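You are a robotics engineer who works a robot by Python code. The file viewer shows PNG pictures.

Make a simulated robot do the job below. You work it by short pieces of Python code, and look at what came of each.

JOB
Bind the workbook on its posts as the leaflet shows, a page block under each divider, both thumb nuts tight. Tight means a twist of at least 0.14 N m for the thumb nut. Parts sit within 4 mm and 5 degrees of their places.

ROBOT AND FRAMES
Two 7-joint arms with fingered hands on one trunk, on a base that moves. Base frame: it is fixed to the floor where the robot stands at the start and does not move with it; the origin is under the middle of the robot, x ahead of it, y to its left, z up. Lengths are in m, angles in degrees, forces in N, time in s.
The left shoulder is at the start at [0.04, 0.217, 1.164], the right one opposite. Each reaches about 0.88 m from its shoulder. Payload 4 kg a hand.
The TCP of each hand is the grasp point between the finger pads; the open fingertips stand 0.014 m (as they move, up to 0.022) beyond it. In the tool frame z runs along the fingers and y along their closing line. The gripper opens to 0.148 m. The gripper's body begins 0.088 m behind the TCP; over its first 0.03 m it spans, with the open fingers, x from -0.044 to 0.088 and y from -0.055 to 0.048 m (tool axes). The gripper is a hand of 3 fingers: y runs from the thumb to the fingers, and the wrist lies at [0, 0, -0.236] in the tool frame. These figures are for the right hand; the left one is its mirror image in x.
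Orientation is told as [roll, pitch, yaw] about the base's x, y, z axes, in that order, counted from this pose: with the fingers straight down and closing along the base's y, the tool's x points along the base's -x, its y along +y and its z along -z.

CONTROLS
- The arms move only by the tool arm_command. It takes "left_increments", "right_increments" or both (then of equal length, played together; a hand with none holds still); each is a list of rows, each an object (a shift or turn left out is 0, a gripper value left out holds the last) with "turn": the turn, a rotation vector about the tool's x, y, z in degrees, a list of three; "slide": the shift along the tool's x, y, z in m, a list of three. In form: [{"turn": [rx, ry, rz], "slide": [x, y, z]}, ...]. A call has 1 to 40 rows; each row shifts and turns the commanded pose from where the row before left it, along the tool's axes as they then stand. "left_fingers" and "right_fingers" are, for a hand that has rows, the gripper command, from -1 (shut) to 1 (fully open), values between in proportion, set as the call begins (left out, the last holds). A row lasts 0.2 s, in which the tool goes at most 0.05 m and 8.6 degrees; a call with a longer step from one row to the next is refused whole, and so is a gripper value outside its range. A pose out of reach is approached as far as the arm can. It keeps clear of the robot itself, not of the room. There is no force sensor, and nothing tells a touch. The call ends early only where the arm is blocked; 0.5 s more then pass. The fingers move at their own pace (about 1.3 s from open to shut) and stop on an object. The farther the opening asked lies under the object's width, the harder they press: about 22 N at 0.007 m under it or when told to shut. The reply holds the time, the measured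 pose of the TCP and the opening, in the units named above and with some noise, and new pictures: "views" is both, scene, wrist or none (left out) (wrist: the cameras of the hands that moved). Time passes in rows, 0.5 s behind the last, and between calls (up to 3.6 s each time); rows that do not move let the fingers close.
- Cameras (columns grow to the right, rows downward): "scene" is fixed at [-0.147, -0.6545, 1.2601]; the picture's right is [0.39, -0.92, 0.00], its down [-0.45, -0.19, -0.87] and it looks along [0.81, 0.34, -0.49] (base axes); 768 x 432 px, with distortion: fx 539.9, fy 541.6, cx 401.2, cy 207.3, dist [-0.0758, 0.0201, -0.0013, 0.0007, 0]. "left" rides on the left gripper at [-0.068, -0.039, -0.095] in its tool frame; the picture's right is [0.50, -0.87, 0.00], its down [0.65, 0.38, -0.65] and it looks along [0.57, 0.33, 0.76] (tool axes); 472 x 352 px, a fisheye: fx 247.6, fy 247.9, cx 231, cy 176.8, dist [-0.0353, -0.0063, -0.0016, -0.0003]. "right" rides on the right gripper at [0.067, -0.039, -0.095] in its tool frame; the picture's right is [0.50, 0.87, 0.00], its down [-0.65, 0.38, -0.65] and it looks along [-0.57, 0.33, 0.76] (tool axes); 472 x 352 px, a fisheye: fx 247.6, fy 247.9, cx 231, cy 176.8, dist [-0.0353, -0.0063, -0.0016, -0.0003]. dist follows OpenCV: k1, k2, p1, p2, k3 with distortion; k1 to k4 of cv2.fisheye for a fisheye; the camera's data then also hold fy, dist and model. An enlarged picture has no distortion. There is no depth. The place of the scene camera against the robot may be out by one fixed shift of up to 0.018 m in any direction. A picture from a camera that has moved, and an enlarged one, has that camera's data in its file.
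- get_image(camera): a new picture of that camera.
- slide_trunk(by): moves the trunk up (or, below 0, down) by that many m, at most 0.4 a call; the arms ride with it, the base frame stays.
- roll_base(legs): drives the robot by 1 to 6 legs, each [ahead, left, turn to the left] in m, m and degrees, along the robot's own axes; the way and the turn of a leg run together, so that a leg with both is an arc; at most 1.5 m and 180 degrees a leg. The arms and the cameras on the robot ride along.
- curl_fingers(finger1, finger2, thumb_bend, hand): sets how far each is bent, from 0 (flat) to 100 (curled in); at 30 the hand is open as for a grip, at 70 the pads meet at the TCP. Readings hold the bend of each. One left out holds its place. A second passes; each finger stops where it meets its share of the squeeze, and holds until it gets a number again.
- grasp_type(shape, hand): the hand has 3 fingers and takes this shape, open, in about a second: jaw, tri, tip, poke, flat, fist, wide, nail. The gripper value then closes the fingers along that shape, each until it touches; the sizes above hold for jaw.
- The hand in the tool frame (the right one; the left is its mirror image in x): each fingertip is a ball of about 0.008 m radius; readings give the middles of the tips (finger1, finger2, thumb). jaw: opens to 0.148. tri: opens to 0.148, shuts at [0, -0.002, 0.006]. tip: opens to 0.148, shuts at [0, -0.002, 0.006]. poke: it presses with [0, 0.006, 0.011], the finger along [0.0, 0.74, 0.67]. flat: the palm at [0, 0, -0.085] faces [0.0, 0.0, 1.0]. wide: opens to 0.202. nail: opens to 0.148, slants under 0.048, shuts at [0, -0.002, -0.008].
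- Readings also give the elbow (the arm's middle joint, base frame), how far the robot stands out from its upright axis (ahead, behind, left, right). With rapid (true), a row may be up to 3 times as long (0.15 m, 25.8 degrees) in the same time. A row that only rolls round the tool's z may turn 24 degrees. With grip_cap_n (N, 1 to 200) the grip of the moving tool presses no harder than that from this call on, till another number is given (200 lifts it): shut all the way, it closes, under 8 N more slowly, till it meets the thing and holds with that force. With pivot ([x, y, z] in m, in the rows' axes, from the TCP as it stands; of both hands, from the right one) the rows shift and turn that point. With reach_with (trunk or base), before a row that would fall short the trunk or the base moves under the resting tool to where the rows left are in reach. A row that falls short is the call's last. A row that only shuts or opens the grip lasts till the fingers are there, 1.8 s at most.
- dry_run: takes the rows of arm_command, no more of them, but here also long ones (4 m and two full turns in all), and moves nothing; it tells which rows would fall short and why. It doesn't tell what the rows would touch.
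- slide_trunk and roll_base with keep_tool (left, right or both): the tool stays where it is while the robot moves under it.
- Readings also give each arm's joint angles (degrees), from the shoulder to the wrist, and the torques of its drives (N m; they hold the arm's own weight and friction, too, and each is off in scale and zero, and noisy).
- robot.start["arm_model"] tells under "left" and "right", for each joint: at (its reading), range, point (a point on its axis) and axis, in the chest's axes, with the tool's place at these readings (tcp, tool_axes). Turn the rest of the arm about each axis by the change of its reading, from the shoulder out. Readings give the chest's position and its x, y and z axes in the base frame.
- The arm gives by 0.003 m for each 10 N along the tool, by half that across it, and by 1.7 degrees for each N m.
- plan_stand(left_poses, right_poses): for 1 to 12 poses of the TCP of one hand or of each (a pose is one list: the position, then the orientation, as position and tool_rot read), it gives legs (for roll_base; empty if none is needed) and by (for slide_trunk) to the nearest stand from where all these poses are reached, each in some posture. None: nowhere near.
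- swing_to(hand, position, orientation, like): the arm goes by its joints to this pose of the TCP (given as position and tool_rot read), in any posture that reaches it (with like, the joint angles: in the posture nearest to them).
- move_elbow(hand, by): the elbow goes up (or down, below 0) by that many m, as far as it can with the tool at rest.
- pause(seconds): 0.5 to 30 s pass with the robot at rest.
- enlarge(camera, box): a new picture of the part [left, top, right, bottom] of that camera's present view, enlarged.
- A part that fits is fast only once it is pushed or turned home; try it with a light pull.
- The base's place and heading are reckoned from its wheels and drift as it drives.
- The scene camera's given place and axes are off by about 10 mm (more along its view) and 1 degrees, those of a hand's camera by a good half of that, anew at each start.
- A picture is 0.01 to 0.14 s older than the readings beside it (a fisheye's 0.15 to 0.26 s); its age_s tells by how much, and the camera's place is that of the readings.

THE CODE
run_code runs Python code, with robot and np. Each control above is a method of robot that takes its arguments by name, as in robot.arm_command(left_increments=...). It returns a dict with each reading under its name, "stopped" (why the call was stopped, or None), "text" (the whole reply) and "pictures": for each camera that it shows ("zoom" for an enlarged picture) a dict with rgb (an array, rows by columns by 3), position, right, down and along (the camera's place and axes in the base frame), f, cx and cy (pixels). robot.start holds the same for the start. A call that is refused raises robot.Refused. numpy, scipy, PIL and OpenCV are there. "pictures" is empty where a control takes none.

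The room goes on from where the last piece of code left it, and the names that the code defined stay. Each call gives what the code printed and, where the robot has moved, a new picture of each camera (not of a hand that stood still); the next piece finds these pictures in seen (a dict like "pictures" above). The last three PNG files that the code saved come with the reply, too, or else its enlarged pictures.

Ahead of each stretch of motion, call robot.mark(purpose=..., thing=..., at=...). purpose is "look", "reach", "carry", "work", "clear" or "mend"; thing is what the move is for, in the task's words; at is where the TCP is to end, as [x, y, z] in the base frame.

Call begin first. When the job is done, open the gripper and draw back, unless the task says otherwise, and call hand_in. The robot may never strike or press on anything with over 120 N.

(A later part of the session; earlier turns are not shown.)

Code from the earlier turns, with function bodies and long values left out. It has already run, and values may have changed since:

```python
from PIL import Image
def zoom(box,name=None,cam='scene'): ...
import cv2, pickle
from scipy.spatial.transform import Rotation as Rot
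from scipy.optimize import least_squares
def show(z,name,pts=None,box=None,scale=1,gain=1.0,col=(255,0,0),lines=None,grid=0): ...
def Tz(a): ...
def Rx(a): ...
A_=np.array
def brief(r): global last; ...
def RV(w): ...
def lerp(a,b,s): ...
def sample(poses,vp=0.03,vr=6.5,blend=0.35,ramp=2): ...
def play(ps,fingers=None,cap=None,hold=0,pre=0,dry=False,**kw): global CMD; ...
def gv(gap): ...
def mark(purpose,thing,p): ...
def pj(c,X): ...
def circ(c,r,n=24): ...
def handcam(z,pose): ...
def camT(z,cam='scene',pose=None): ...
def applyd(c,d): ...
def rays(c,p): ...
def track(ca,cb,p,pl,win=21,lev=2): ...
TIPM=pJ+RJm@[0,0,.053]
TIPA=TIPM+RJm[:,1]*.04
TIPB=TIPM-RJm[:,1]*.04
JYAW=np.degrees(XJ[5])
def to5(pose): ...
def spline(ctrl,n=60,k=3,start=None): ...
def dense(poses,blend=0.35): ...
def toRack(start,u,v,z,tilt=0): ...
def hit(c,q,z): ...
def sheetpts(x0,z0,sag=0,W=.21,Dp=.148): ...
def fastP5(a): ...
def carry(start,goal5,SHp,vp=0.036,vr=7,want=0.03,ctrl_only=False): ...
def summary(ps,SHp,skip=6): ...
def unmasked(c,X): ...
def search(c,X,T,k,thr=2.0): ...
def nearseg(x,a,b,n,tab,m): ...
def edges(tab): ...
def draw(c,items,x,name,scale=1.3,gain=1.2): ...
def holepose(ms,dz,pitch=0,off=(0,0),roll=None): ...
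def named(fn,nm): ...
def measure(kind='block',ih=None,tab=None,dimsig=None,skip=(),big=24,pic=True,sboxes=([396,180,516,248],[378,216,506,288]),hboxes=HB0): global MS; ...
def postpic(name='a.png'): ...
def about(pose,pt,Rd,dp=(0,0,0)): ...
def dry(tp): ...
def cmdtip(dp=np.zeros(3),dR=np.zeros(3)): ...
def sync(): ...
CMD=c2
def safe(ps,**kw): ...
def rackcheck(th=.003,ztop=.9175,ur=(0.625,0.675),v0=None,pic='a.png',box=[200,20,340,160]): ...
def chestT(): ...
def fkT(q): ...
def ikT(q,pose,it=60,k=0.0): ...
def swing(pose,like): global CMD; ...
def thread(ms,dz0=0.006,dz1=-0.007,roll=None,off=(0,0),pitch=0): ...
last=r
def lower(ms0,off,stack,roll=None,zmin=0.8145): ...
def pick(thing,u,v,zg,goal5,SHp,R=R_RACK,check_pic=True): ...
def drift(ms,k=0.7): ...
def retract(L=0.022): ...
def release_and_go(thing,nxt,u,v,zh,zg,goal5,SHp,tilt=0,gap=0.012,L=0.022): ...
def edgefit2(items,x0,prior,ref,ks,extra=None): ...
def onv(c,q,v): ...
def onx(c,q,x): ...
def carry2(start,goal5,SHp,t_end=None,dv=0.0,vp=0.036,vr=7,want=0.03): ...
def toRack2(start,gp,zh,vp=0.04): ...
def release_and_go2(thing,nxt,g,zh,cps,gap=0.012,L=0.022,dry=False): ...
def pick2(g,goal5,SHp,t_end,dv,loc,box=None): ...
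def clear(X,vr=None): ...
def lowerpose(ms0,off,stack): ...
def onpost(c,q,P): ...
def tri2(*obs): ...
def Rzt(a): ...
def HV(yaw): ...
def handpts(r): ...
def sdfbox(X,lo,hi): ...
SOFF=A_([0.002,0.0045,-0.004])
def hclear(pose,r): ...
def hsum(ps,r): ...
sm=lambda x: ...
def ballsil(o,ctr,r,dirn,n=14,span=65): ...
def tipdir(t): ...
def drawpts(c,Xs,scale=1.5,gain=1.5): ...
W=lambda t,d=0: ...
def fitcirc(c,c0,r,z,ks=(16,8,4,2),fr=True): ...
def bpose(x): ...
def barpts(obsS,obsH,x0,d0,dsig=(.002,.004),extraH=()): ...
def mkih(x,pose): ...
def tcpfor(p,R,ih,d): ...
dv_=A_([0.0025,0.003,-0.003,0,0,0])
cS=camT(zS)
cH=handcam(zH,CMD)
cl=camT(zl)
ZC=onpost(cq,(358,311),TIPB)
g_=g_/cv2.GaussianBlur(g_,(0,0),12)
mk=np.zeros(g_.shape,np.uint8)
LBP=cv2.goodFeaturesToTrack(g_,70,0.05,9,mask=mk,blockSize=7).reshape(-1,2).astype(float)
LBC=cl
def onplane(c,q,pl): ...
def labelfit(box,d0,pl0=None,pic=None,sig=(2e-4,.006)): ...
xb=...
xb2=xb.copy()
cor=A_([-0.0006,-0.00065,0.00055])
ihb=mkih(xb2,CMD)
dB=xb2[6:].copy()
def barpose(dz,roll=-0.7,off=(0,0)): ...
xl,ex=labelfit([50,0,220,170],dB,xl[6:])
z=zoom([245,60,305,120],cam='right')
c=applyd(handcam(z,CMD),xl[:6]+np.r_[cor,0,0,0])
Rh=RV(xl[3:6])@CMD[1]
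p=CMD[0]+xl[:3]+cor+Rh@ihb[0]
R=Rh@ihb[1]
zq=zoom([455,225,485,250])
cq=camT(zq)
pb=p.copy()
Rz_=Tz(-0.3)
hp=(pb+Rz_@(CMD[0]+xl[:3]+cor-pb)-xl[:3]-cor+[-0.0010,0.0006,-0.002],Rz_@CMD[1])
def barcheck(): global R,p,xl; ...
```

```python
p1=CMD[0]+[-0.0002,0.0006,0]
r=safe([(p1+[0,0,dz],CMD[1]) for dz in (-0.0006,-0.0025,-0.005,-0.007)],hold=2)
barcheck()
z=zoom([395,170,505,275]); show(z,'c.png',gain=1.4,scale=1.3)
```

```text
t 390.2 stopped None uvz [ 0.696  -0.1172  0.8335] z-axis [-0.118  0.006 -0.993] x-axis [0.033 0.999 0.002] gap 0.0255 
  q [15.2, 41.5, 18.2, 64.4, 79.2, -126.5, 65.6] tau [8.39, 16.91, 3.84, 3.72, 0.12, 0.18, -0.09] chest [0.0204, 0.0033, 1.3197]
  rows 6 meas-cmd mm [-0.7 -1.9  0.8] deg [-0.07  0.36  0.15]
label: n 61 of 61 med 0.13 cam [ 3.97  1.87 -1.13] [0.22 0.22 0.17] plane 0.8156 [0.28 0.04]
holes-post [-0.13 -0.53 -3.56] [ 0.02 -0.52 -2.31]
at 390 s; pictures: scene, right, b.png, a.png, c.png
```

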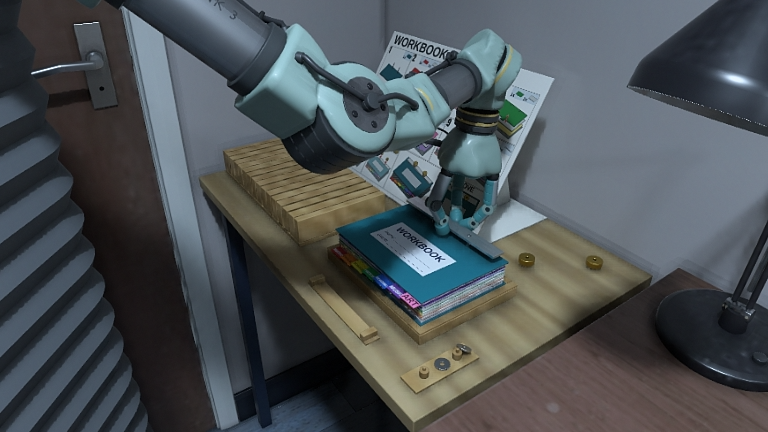

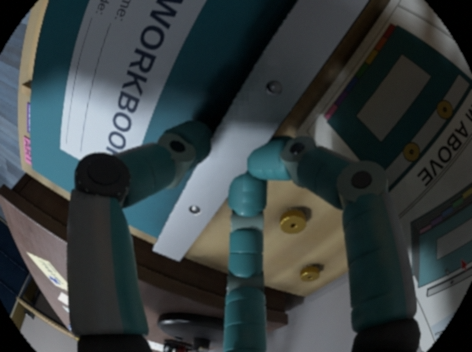

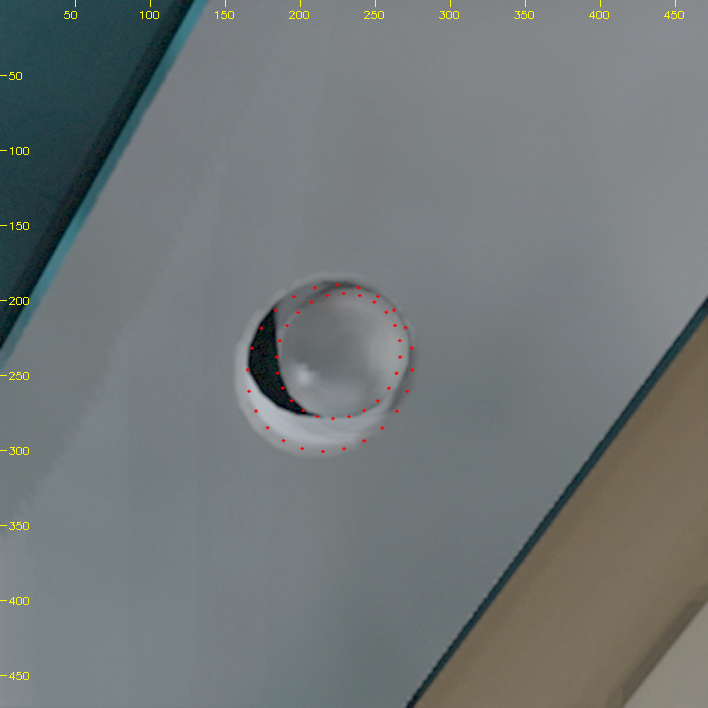

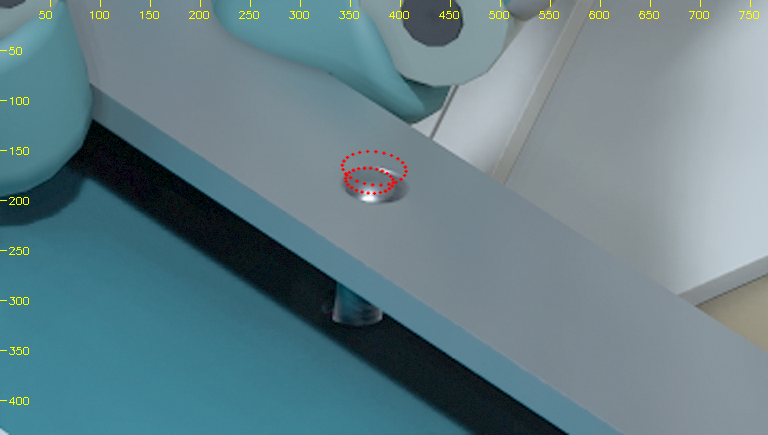

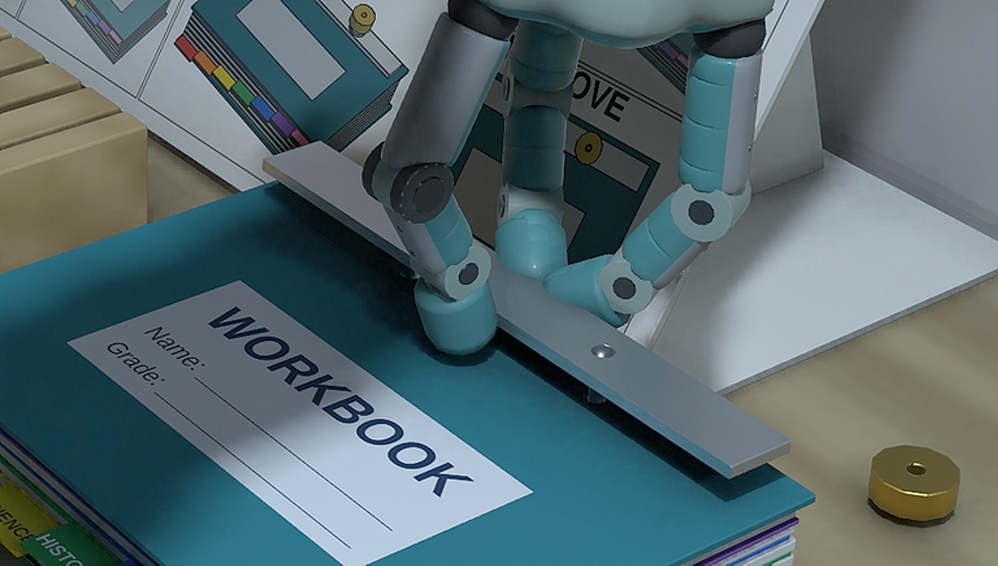

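```python
zn=zoom([270,195,340,295],cam='right'); cn=applyd(handcam(zn,CMD),xl[:6]+np.r_[cor,0,0,0]); 
zs=zoom([510,240,610,285]); csn=camT(zs)
Image.fromarray(np.hstack([show(zn,None,gain=1.3,scale=1.3,grid=50)[:565],show(zs,None,gain=1.3,scale=1.3,grid=50)])).save('a.png')
zw=zoom([448,338,480,366]); cw2=camT(zw); show(zw,'b.png',gain=1.4,scale=1.6,grid=50)
zw=zoom([412,350,458,385]); cw1=camT(zw); show(zw,'c.png',gain=1.4,scale=1.6,grid=50)
```

```text
Traceback (most recent call last):
  File "code186", line 3, in <module>
    Image.fromarray(np.hstack([show(zn,None,gain=1.3,scale=1.3,grid=50)[:565],show(zs,None,gain=1.3,scale=1.3,grid=50)])).save('a.png')
                    ~~~~~~~~~^^^^^^^^^^^^^^^^^^^^^^^^^^^^^^^^^^^^^^^^^^^^^^^^^^^^^^^^^^^^^^^^^^^^^^^^^^^^^^^^^^^^^^^^^^^
ValueError: all the input array dimensions except for the concatenation axis must match exactly, but along dimension 0, the array at index 0 has size 565 and the array at index 1 has size 566
at 390 s; pictures: 929_zoom.png, 930_zoom.png
```

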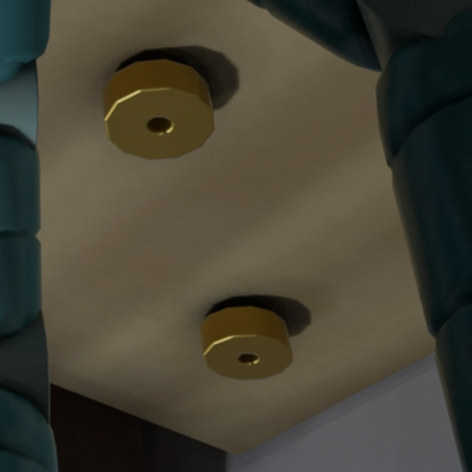

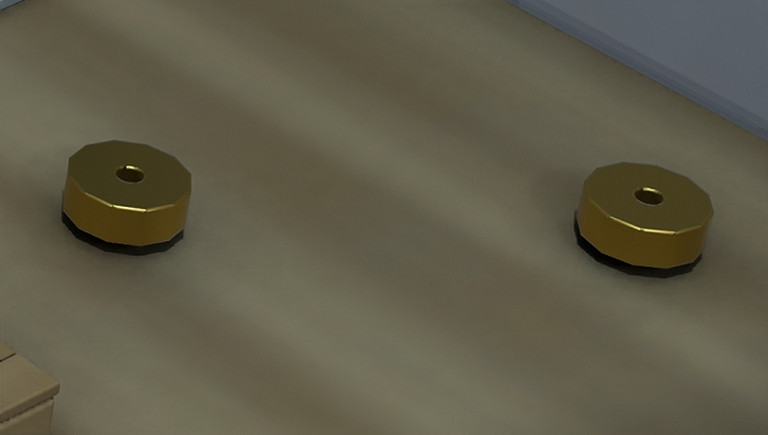

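```python
N1,e1=tri2((cn,(159.5,125)),(csn,(129.5,174))); N2,e2=tri2((cn,(248.5,358.5)),(csn,(649,196.5))); print(N1,e1,N2,e2)
for N,l_,r_,t_,b_ in ((N1,(66,175),(191.5,178),(142,210.5),(141,245)),(N2,(582,190),(713,206),(642,231.5),(640,264))):
    a_=hit(csn,l_,N[2]); c2=hit(csn,r_,N[2]); e=hit(csn,t_,N[2]); print('r',np.linalg.norm(a_-N),np.linalg.norm(c2-N),np.linalg.norm(e-N),'bottom',onpost(csn,b_,e))
zw=zoom([448,338,480,366]); cw2=camT(zw); show(zw,'b.png',gain=1.4,scale=1.6,grid=50)
zw=zoom([412,350,458,385]); cw1=camT(zw); show(zw,'c.png',gain=1.4,scale=1.6,grid=50)
zw=zoom([515,250,540,270]); show(zw,'a.png',gain=2,scale=1.2,grid=50)
```

```text
[ 0.7896 -0.1812  0.7712] [0.0006, 0.0006] [ 0.8731 -0.2486  0.7715] [0.0009, 0.0009]
r 0.01404438019957528 0.012308335045925892 0.01400965882149318 bottom [ 0.7814 -0.1929  0.7627]
r 0.014237792074380792 0.012240830418704182 0.01533934130013393 bottom [ 0.8603 -0.2571  0.7636]
at 390 s; pictures: b.png, c.png, a.png
```

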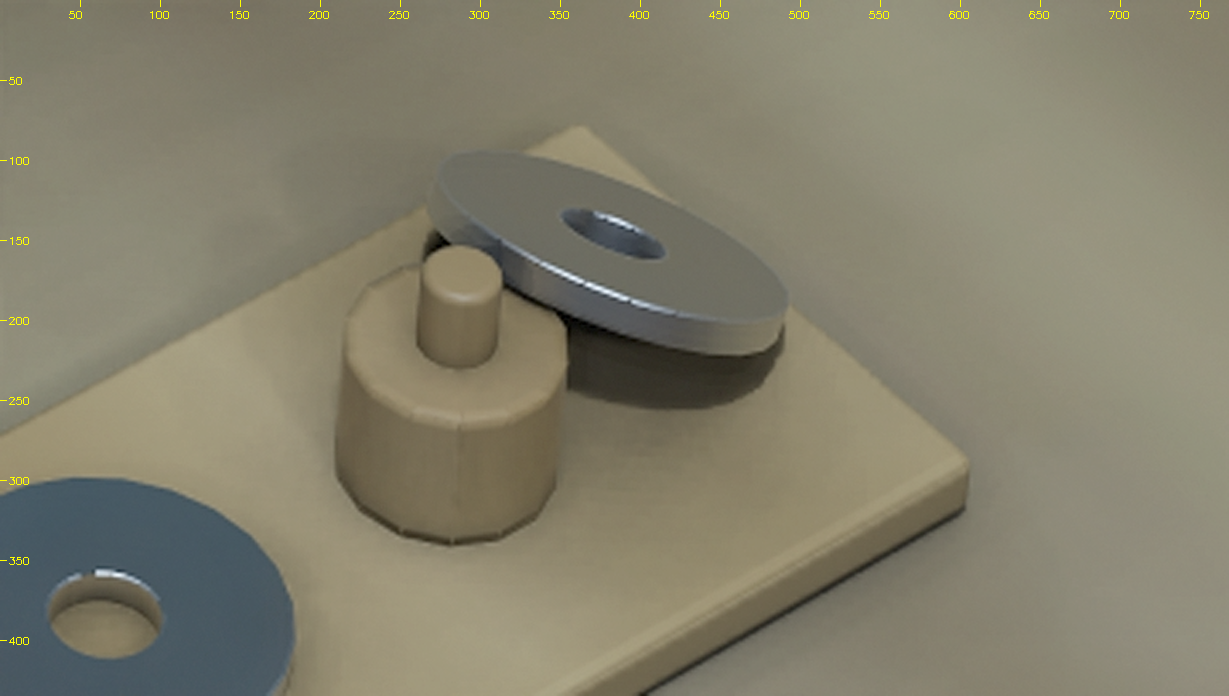

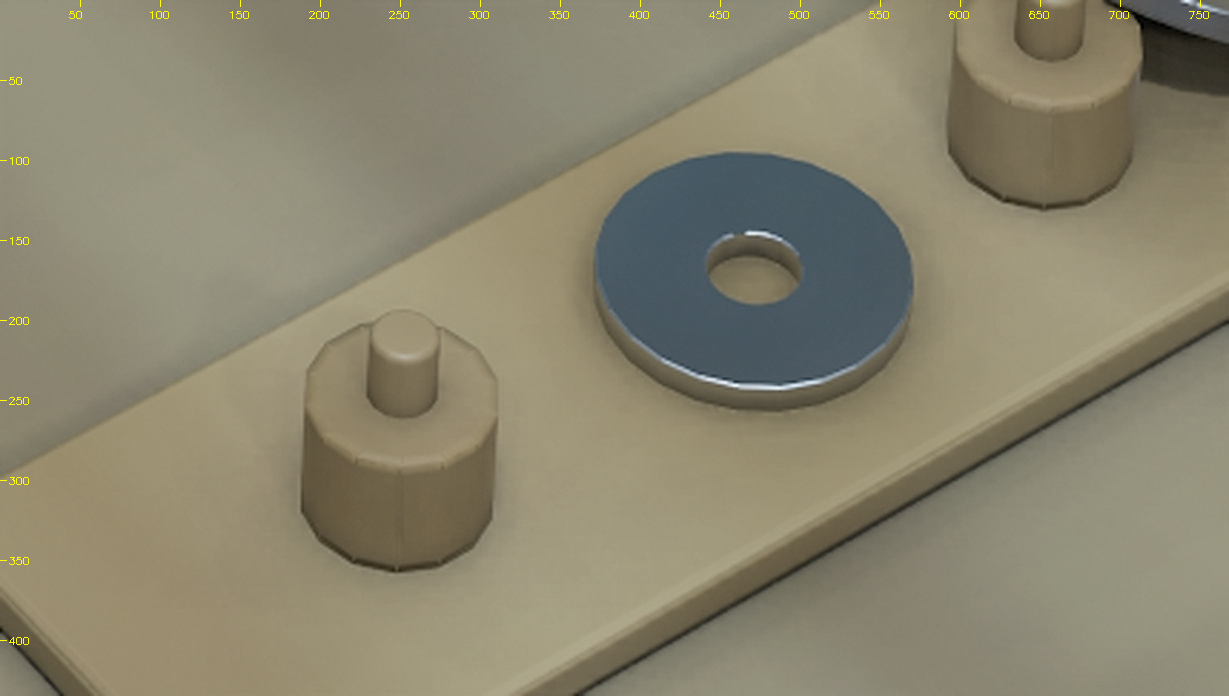

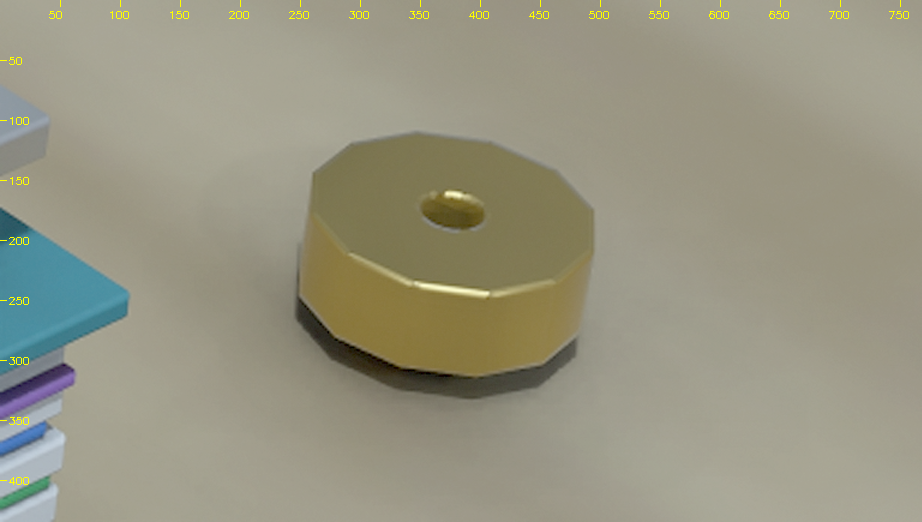

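```python
ZB=0.7625
def tcirc(x,r,dz=0,n=36,a0=0,a1=360):
    R=Rot.from_rotvec([x[3],x[4],0]).as_matrix(); a=np.radians(np.linspace(a0,a1,n,endpoint=False))
    return x[:3]+(np.c_[r*np.cos(a),r*np.sin(a),0*a+dz])@R.T,np.c_[-np.sin(a),np.cos(a),0*a]@R.T
def fitpts(c,pts,fn,x0,free):
    def f(y):
        x=A_(x0,float); x[free]=y; out=[]
        for key,qs in pts.items():
            Q=pj(c,fn(x,key)); out+=[np.sqrt(((Q-q)**2).sum(1).min()+1e-6) for q in qs]
        return out
    s=least_squares(f,A_(x0,float)[free],x_scale=[[.001,.001,.001,.05,.05,.001,.001][i] for i in free]); x=A_(x0,float); x[free]=s.x; return x,np.round(s.fun,1)
wf=lambda x,k:tcirc(x,{'o':x[5],'h':x[5]*0.305,'b':x[5]}[k],dz=-x[6] if k=='b' else 0,n=1440)[0]
s16=lambda L:[A_(q)/1.6 for q in L]
c0=hit(cw1,(471.5,167.5),ZB+0.002)
W1,res=fitpts(cw1,{'o':s16([(596,255),(740,152),(912,275),(770,389),(660,362),(850,185),(640,185),(870,352)]),'h':s16([(706,265),(803,272),(755,304),(752,231)]),'b':s16([(770,410),(680,393)])},wf,np.r_[c0,0,0,0.0107,0.002],[0,1,5,6]); print('washer1',np.round(W1,4),res)
for nm_,q,qt,qp in (('peg1',(398,502),(402,393),(405,333)),('peg2',(1041,143),(1047,38),None)):
    b_=hit(cw1,A_(q)/1.6,ZB); print(nm_,b_,onpost(cw1,A_(qt)/1.6,b_),None if qp is None else onpost(cw1,A_(qp)/1.6,b_))
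print('peg r',np.linalg.norm(hit(cw1,A_((301,505))/1.6,ZB)-hit(cw1,A_((494,505))/1.6,ZB))/2)
for zc in (0.768,0.770):
  for t0 in ((0.1,0.45),):
    c0=hit(cw2,A_((613,234))/1.6,zc)
    x,res=fitpts(cw2,{'o':s16([(436,182),(480,152),(560,161),(680,210),(760,260),(789,299),(740,320),(640,308),(540,267),(460,218)]),'h':s16([(561,215),(665,253),(620,216),(606,251)]),'b':s16([(730,354),(640,342)])},wf,np.r_[c0,t0,W1[5],W1[6]],[0,1,3,4])
    nrm_=Rot.from_rotvec([x[3],x[4],0]).apply([0,0,1]); lo=tcirc(x,x[5],-x[6])[0]
    print('washer2',np.round(x,4),'normal',np.round(nrm_,3),'tilt',np.degrees(np.arccos(nrm_[2])).round(1),'lowest',lo[lo[:,2].argmin()],'highest underside',lo[lo[:,2].argmax()],res)
print('board',[hit(cw2,A_(q)/1.6,ZB) for q in [(582,126),(968,462)]])
```

```text
washer1 [ 0.5383 -0.2749  0.7645  0.      0.      0.0099  0.002 ] [0.2 0.8 0.4 1.1 1.8 0.6 1.4 2.1 0.5 0.9 0.3 1.4 0.2 0.2]
peg1 [ 0.5096 -0.2758  0.7625] [ 0.5095 -0.2757  0.7717] [ 0.5095 -0.2757  0.7767]
peg2 [ 0.5616 -0.2756  0.7625] [ 0.5615 -0.2754  0.7715] None
peg r 0.005897825423517406
washer2 [ 0.5762 -0.2718  0.768  -0.1453  0.4667  0.0099  0.002 ] normal [0.448 0.14  0.883] tilt 28.0 lowest [ 0.5835 -0.269   0.7617] highest underside [ 0.5672 -0.2751  0.7709] [0.7 0.6 1.  2.4 1.7 1.7 0.8 1.5 0.1 1.4 1.  0.3 3.1 0.8 0.7 0.3]
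washer2 [ 0.5747 -0.2733  0.77   -0.1462  0.4689  0.0099  0.002 ] normal [0.45  0.14  0.882] tilt 28.1 lowest [ 0.582  -0.2705  0.7636] highest underside [ 0.5657 -0.2766  0.7729] [0.3 0.4 1.  2.3 1.7 1.3 0.9 1.6 0.3 1.4 1.2 0.2 3.1 0.8 0.9 0.4]
board [array([ 0.5848, -0.2604,  0.7625]), array([ 0.5848, -0.2914,  0.7625])]
at 390 s; pictures: none, as the robot has not moved
```

```python
p1=CMD[0]+[0,0.0003,-0.0025]
r=safe([(p1,CMD[1])])
mark('clear','metal bar',p1+[0,0,0.04])
r=play([CMD],fingers=gv(0.042),hold=1)
z=zoom([395,170,505,275]); show(z,'c.png',gain=1.4,scale=1.3)
WG=A_([0.5383-0.0025,-0.271-0.003,0.775])
ps=sample([CMD,(CMD[0]+[0,0,0.04],CMD[1]),(A_([0.60,-0.21,0.885]),HV(-130)),(A_([WG[0],WG[1],0.85]),HV(-93))],vp=0.03,vr=8,blend=0.4); hsum(ps,0.03); print(hclear(ps[-1],0.082))
r=play(ps,dry=True)
```

```text
t 390.8 stopped None uvz [ 0.6958 -0.1161  0.8298] z-axis [-0.118  0.008 -0.993] x-axis [0.035 0.999 0.003] gap 0.0255 
  q [15.3, 41.3, 18.0, 63.9, 78.6, -125.8, 65.1] tau [8.67, 15.47, 2.65, 3.52, 0.03, 0.15, -0.15] chest [0.0203, 0.0033, 1.3197]
  rows 1 meas-cmd mm [-0.9 -1.1 -0.4] deg [0.03 0.35 0.05]
t 392.7 stopped None uvz [ 0.6956 -0.1162  0.8295] z-axis [-0.118  0.006 -0.993] x-axis [0.033 0.999 0.002] gap 0.0416 
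  q [15.3, 41.3, 18.0, 63.8, 78.5, -125.7, 65.0] tau [8.75, 16.2, 3.12, 3.39, 0.08, 0.17, -0.08] chest [0.0202, 0.0034, 1.3197]
  rows 2 meas-cmd mm [-1.1 -1.1 -0.7] deg [-0.07  0.36  0.15]
15 {'table': 0.06, 'jig': 0.041, 'book': 0.005, 'tabs': 0.033, 'leaf': 0.039, 'desk': 0.065} wr-sh 0.444..0.579
{'table': 0.072, 'jig': 0.053, 'book': 0.019, 'tabs': 0.052, 'leaf': 0.178, 'desk': 0.033}
15 rows: every row is in reach
right fingertips at the last pose, as now bent (base frame): [[0.301, -0.487, 0.843], [0.343, -0.516, 0.843], [0.296, -0.537, 0.843]]
at 393 s; pictures: scene, right, c.png
```

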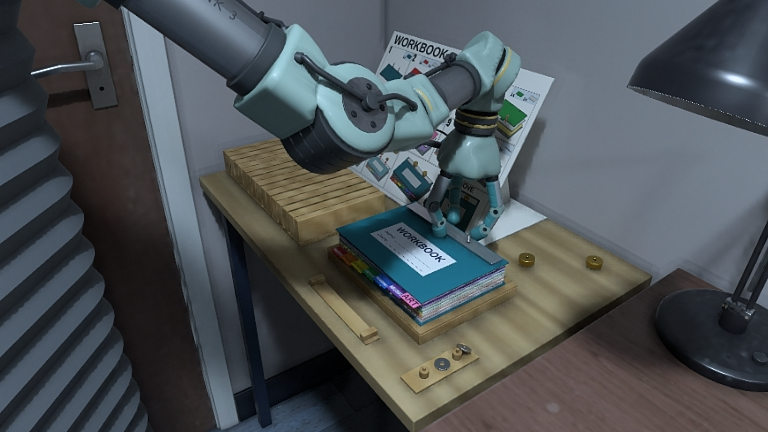

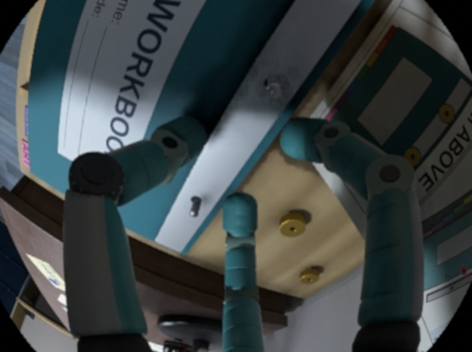

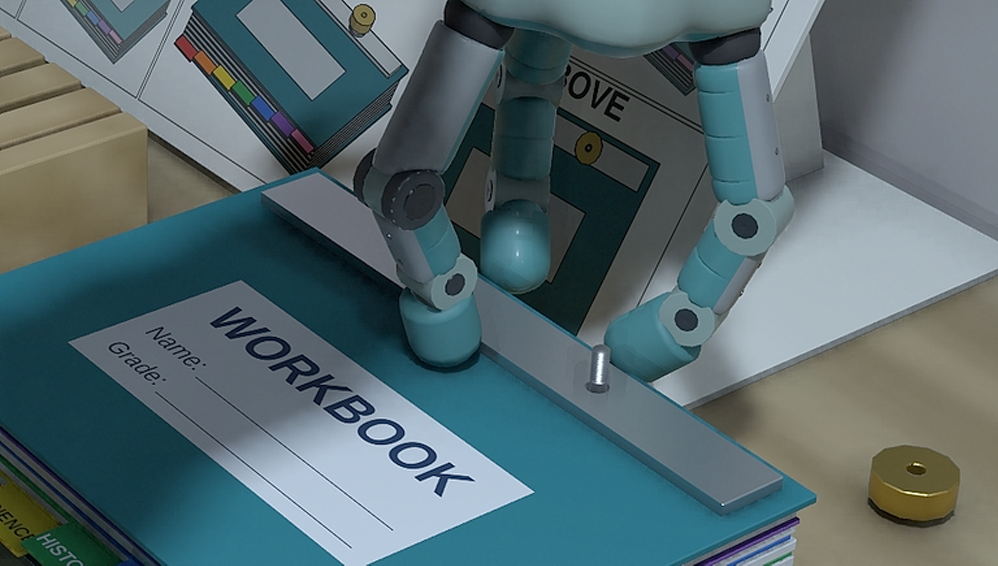

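```python
ps=sample([CMD,(CMD[0]+[0,0,0.05],CMD[1]),(A_([0.60,-0.21,0.885]),HV(-130)),(A_([WG[0],WG[1],0.85]),HV(-93))],vp=0.03,vr=8,blend=0.4)
mark('reach','washer',WG); r=safe(ps)
r=robot.grasp_type(shape='nail',hand='right'); brief(r); print(r['right_fingertips'],r['right_bend'],r['right_shape'])
ps=sample([CMD,(A_([WG[0],WG[1],0.803]),CMD[1])],vp=0.008,ramp=1)
print(len(ps),[hclear(p,0.082-0.055*min(1,(i+1)*0.2/0.9))['book'] for i,p in enumerate(ps)])
```

```text
t 397.0 stopped None uvz [ 0.5345 -0.2724  0.8507] z-axis [ 0.003 -0.    -1.   ] x-axis [-0.999  0.051 -0.003] gap 0.0414 
  q [-25.7, 27.3, 53.3, 105.8, 88.8, -135.2, -23.9] tau [-1.79, 13.38, 4.14, 3.33, -0.1, 0.25, -0.06] chest [0.0177, 0.004, 1.3198]
  rows 15 meas-cmd mm [-1.3  1.6  0.7] deg [-0.01 -0.2   0.1 ]
t 397.9 stopped None uvz [ 0.5347 -0.2724  0.8507] z-axis [ 0.003 -0.    -1.   ] x-axis [-0.999  0.051 -0.003] gap 0.1403 
  q [-25.7, 27.3, 53.3, 105.8, 88.8, -135.2, -23.9] tau [-2.13, 12.96, 4.17, 3.67, -0.06, 0.12, -0.08] chest [0.0177, 0.004, 1.3198]
[[0.0706, 0.0402, 0.0073], [-0.0701, 0.0403, 0.0062], [0.0007, -0.0803, 0.0075]] [31.0, 31.0, 32.0] nail
7 [0.02, 0.02, 0.023, 0.026, 0.025, 0.024, 0.023]
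at 398 s; pictures: scene, right
```

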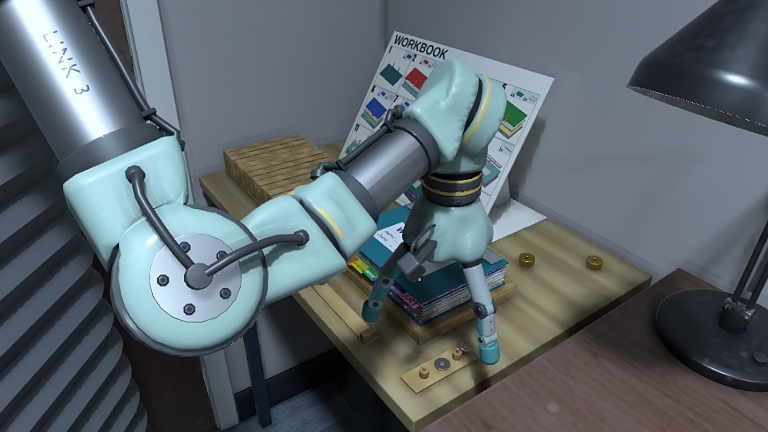

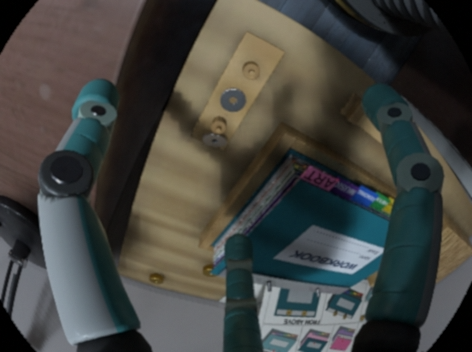

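```python
ps=sample([CMD,(A_([WG[0],WG[1],0.80]),HV(-87))],vp=0.009,ramp=1)
r=safe(ps,fingers=gv(0.033),hold=3); print(r['right_fingertips'],r['right_bend'])
z=zoom([400,300,500,400]); cS=camT(z); show(z,'a.png',gain=1.4,scale=1.6,grid=50)
z=zoom([160,70,320,230],cam='right'); cH=handcam(z,CMD); show(z,'b.png',gain=1.5,scale=2,grid=50)
```

```text
t 400.5 stopped None uvz [ 0.5355 -0.2747  0.7997] z-axis [-0.005 -0.002 -1.   ] x-axis [-0.999 -0.052  0.005] gap 0.0334 
  q [-21.7, 23.6, 51.9, 98.0, 75.9, -125.3, -42.5] tau [-2.46, 12.95, 3.55, 3.54, -0.03, 0.14, -0.07] chest [0.0177, 0.0041, 1.3196]
  rows 10 meas-cmd mm [-0.3 -0.7 -0.3] deg [-0.12  0.29  0.  ]
[[0.0197, 0.0115, -0.0089], [-0.0208, 0.0103, -0.0094], [-0.0001, -0.0274, -0.0073]] [67.0, 67.0, 53.0]
at 400 s; pictures: scene, right, a.png, b.png
```

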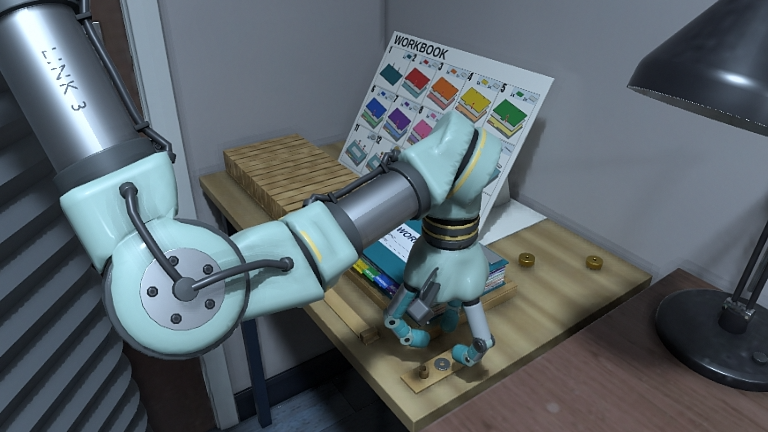

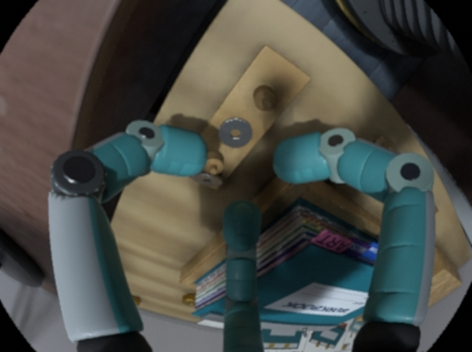

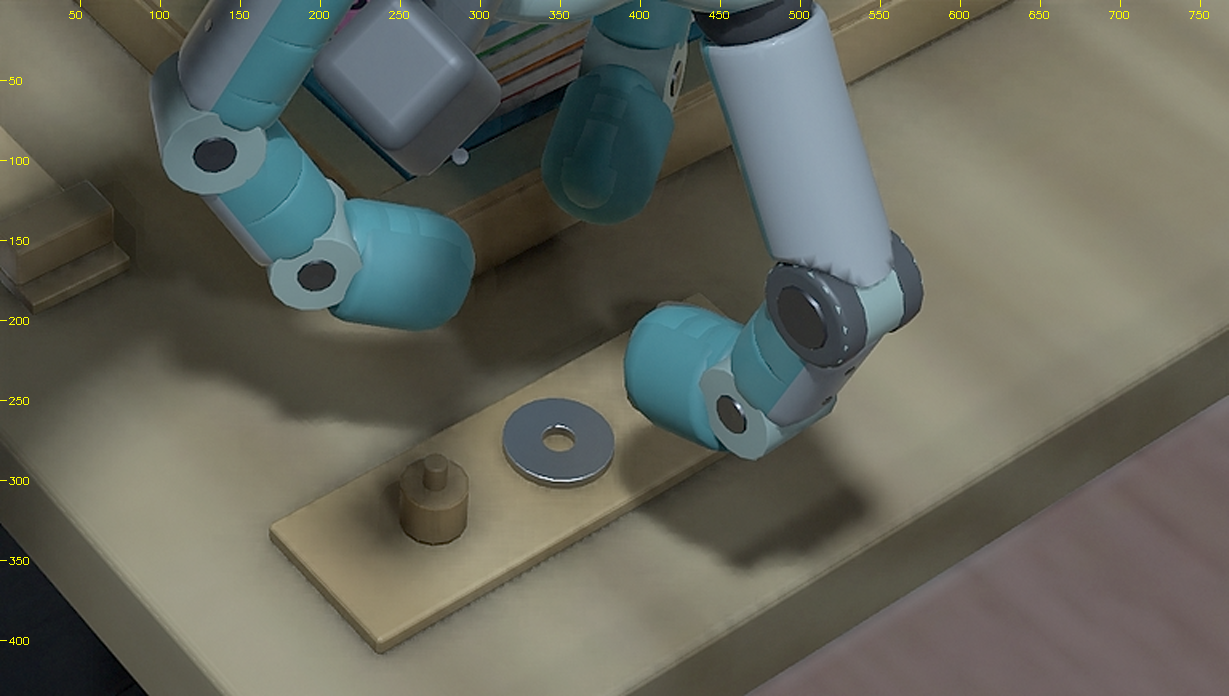

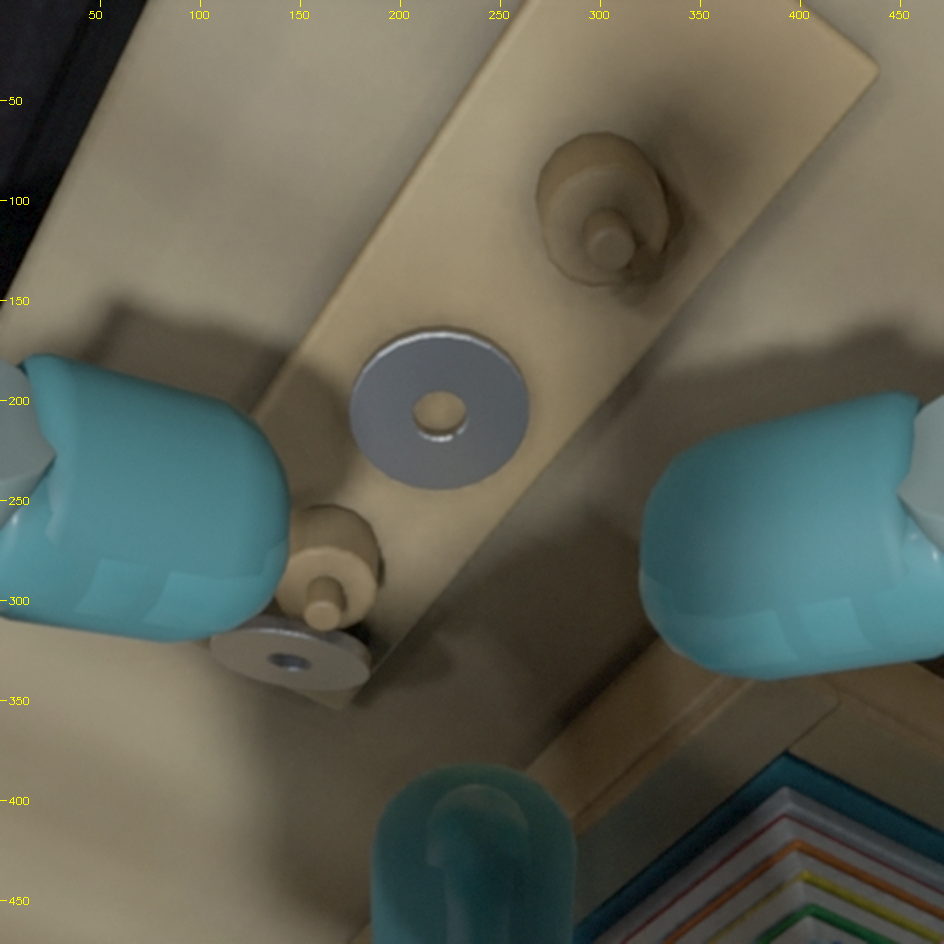

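```python
zf=zoom([290,100,450,210],cam='right'); cf=handcam(zf,(np.zeros(3),np.eye(3)))
zt=zoom([40,100,215,210],cam='right'); ctb=handcam(zt,(np.zeros(3),np.eye(3)))
Image.fromarray(np.hstack([show(zt,None,gain=1.5,scale=1.6,grid=50),show(zf,None,gain=1.5,scale=1.6,grid=50)])).save('a.png')
z1=zoom([385,315,435,352]); show(z1,'b.png',gain=1.8,scale=1.4,grid=50)
z2=zoom([447,330,497,372]); show(z2,'c.png',gain=1.8,scale=1.4,grid=50)
```

```text
at 400 s; pictures: a.png, b.png, c.png
```

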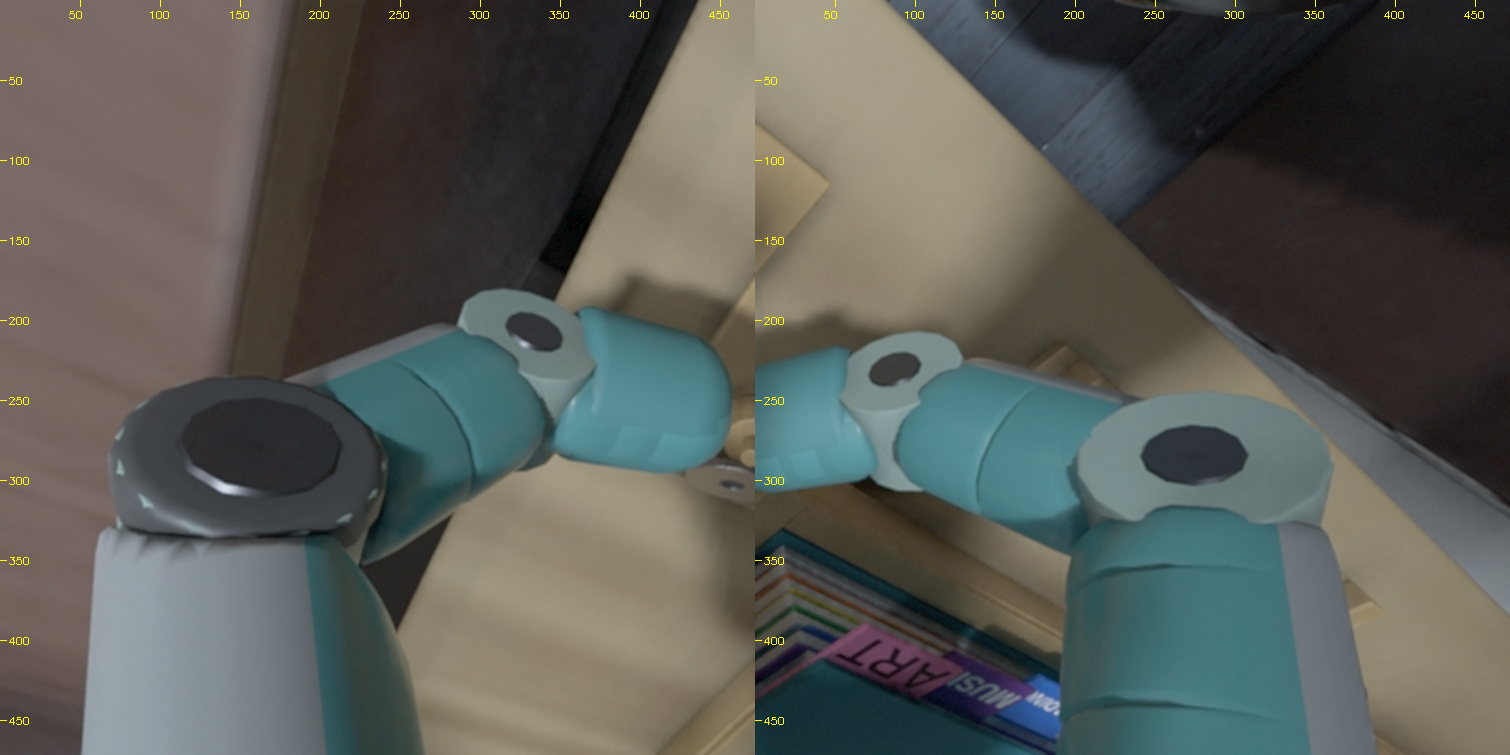

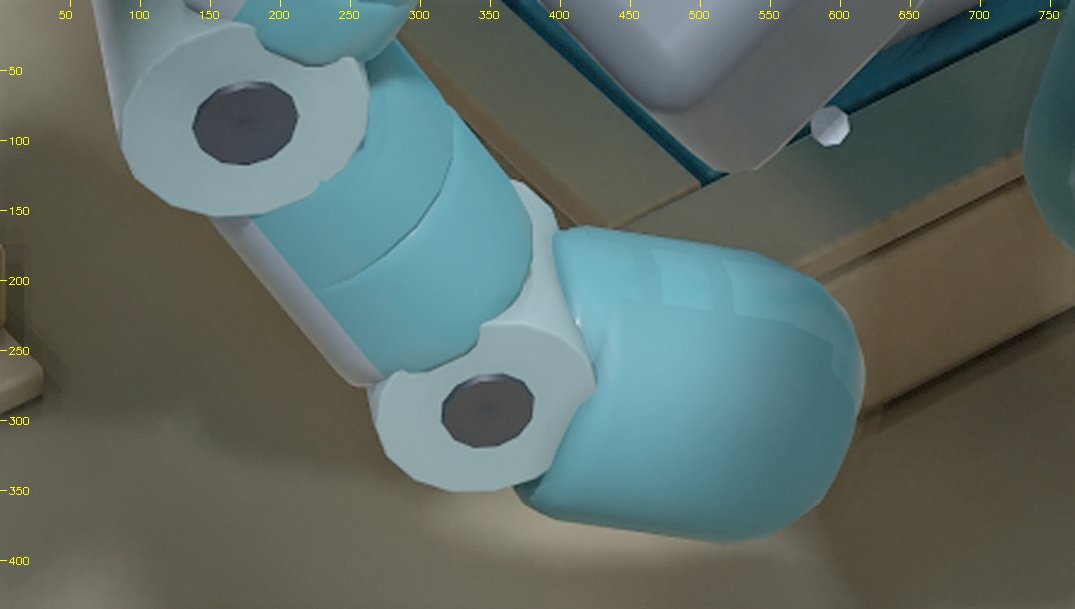

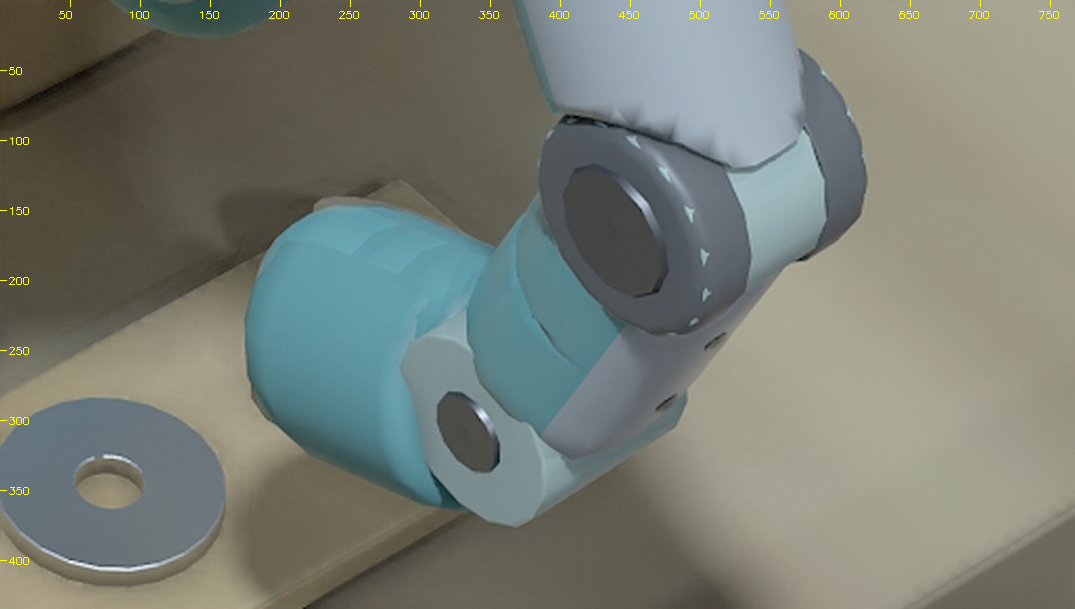

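```python
def onpl(c,q,n,d0):
    d=rays(c,A_([q],float))[0]; return c['o']+d*(d0-c['o']@n)/(d@n)
e1=A_([np.cos(np.radians(30)),np.sin(np.radians(30)),0]); n1=A_([0.5,-0.866,0])
for nm_,q in (('f1 DIP',(87,230.5)),('f1 PIP',(274.5,284))):
    X=onpl(cf,q,n1,0.0095); print(nm_,'r %.4f z %.4f'%(X@e1,X[2]))
for nm_,q in (('th DIP',(333.5,207)),('th PIP',(164,278))):
    X=onpl(ctb,q,A_([1.,0,0]),0.0100); print(nm_,'r %.4f z %.4f'%(-X[1],X[2]))
print(last['right_fingertips'])
# hand camera offset from the board's features
feat=[('w1',(220,205),W1[:3]),('pin1',(305,122),A_([0.5095,-0.2757,0.7767])),('pin2',(161.5,306),A_([0.5615,-0.2755,0.7767])),('cor',(439,35),A_([0.4857,-0.2600,0.7625]))]
f=lambda d:np.r_[np.concatenate([pj(applyd(cH,d),X)-q for _,q,X in feat]),d[3:]/0.004]
s=least_squares(f,np.r_[SOFF,0,0,0],x_scale=.001); dW=s.x; print('cam',np.round(1000*dW[:3],1),np.round(np.degrees(dW[3:]),2),np.round(s.fun,1))
print('w2',tri2((applyd(cH,dW),(144.5,330.5)),(cw2,A_((613,234))/1.6)))
# scene view of the discs
c1=camT(z1); c2=camT(z2)
for nm_,cs_,qs,chh,qh in (('f1 DIP',c1,A_((487.5,410))/1.4,handcam(zf,CMD),(87,230.5)),('f1 PIP',c1,A_((245,122.5))/1.4,handcam(zf,CMD),(274.5,284)),('th DIP',c2,A_((468,431))/1.4,handcam(zt,CMD),(333.5,207)),('th PIP',c2,A_((615,230))/1.4,handcam(zt,CMD),(164,278))):
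    X,e=tri2((cs_,qs),(applyd(chh,dW),qh)); T_=CMD[1].T@(X-CMD[0]-dW[:3]); print(nm_,np.round(X,4),e,'tool',np.round(T_,4))
```

```text
f1 DIP r 0.0447 z -0.0146
f1 PIP r 0.0626 z -0.0437
th DIP r 0.0501 z -0.0146
th PIP r 0.0642 z -0.0441
[[0.0197, 0.0115, -0.0089], [-0.0208, 0.0103, -0.0094], [-0.0001, -0.0274, -0.0073]]
cam [ 3.   3.9 -0.3] [-0.04  0.15  0.1 ] [-0.3 -0.1 -0.6  1.4  0.5 -0.6  0.4 -0.8 -0.2  0.6  0.4]
w2 (array([ 0.5761, -0.2723,  0.7691]), [0.0004, 0.0004])
f1 DIP [ 0.4939 -0.2606  0.8164] [0.0004, 0.0004] tool [ 0.0444  0.0119 -0.0167]
f1 PIP [ 0.4783 -0.2532  0.8451] [0.0003, 0.0003] tool [ 0.0596  0.0201 -0.0453]
th DIP [ 0.5336 -0.3207  0.8108] [0.0, 0.0] tool [ 0.0079 -0.0502 -0.0111]
th PIP [ 0.5323 -0.3347  0.8435] [0.0, 0.0] tool [ 0.0099 -0.0642 -0.0438]
at 400 s; pictures: none, as the robot has not moved
```

```python
TB=A_([-0.0007,-0.0023,0])
g=(A_([0.5346,-0.2721,0.766]),CMD[1])
r=safe(sample([CMD,(g[0]+[0,0,0.02],g[1]),g],0.006,ramp=2),hold=2); print(r['right_fingertips'],r['right_bend'])
z=zoom([400,325,490,400]); cS=camT(z); show(z,'a.png',gain=1.6,scale=1.6,grid=50)
z=zoom([170,90,310,230],cam='right'); cH=handcam(z,CMD); show(z,'b.png',gain=1.6,scale=2,grid=50)
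```

```text
t 402.6 stopped None uvz [ 0.5348 -0.2737  0.7663] z-axis [-0.005 -0.004 -1.   ] x-axis [-0.999 -0.052  0.005] gap 0.0334 
  q [-20.0, 21.6, 50.6, 92.9, 68.4, -117.5, -49.5] tau [-1.34, 11.24, 2.86, 4.01, -0.1, 0.14, -0.03] chest [0.0178, 0.0041, 1.3198]
  rows 10 meas-cmd mm [ 0.2 -1.6  0.3] deg [-0.22  0.29  0.  ]
[[0.0208, 0.0112, -0.0076], [-0.0208, 0.0125, -0.0082], [0.0003, -0.0247, -0.0079]] [66.0, 66.0, 54.0]
at 403 s; pictures: scene, right, a.png, b.png
```

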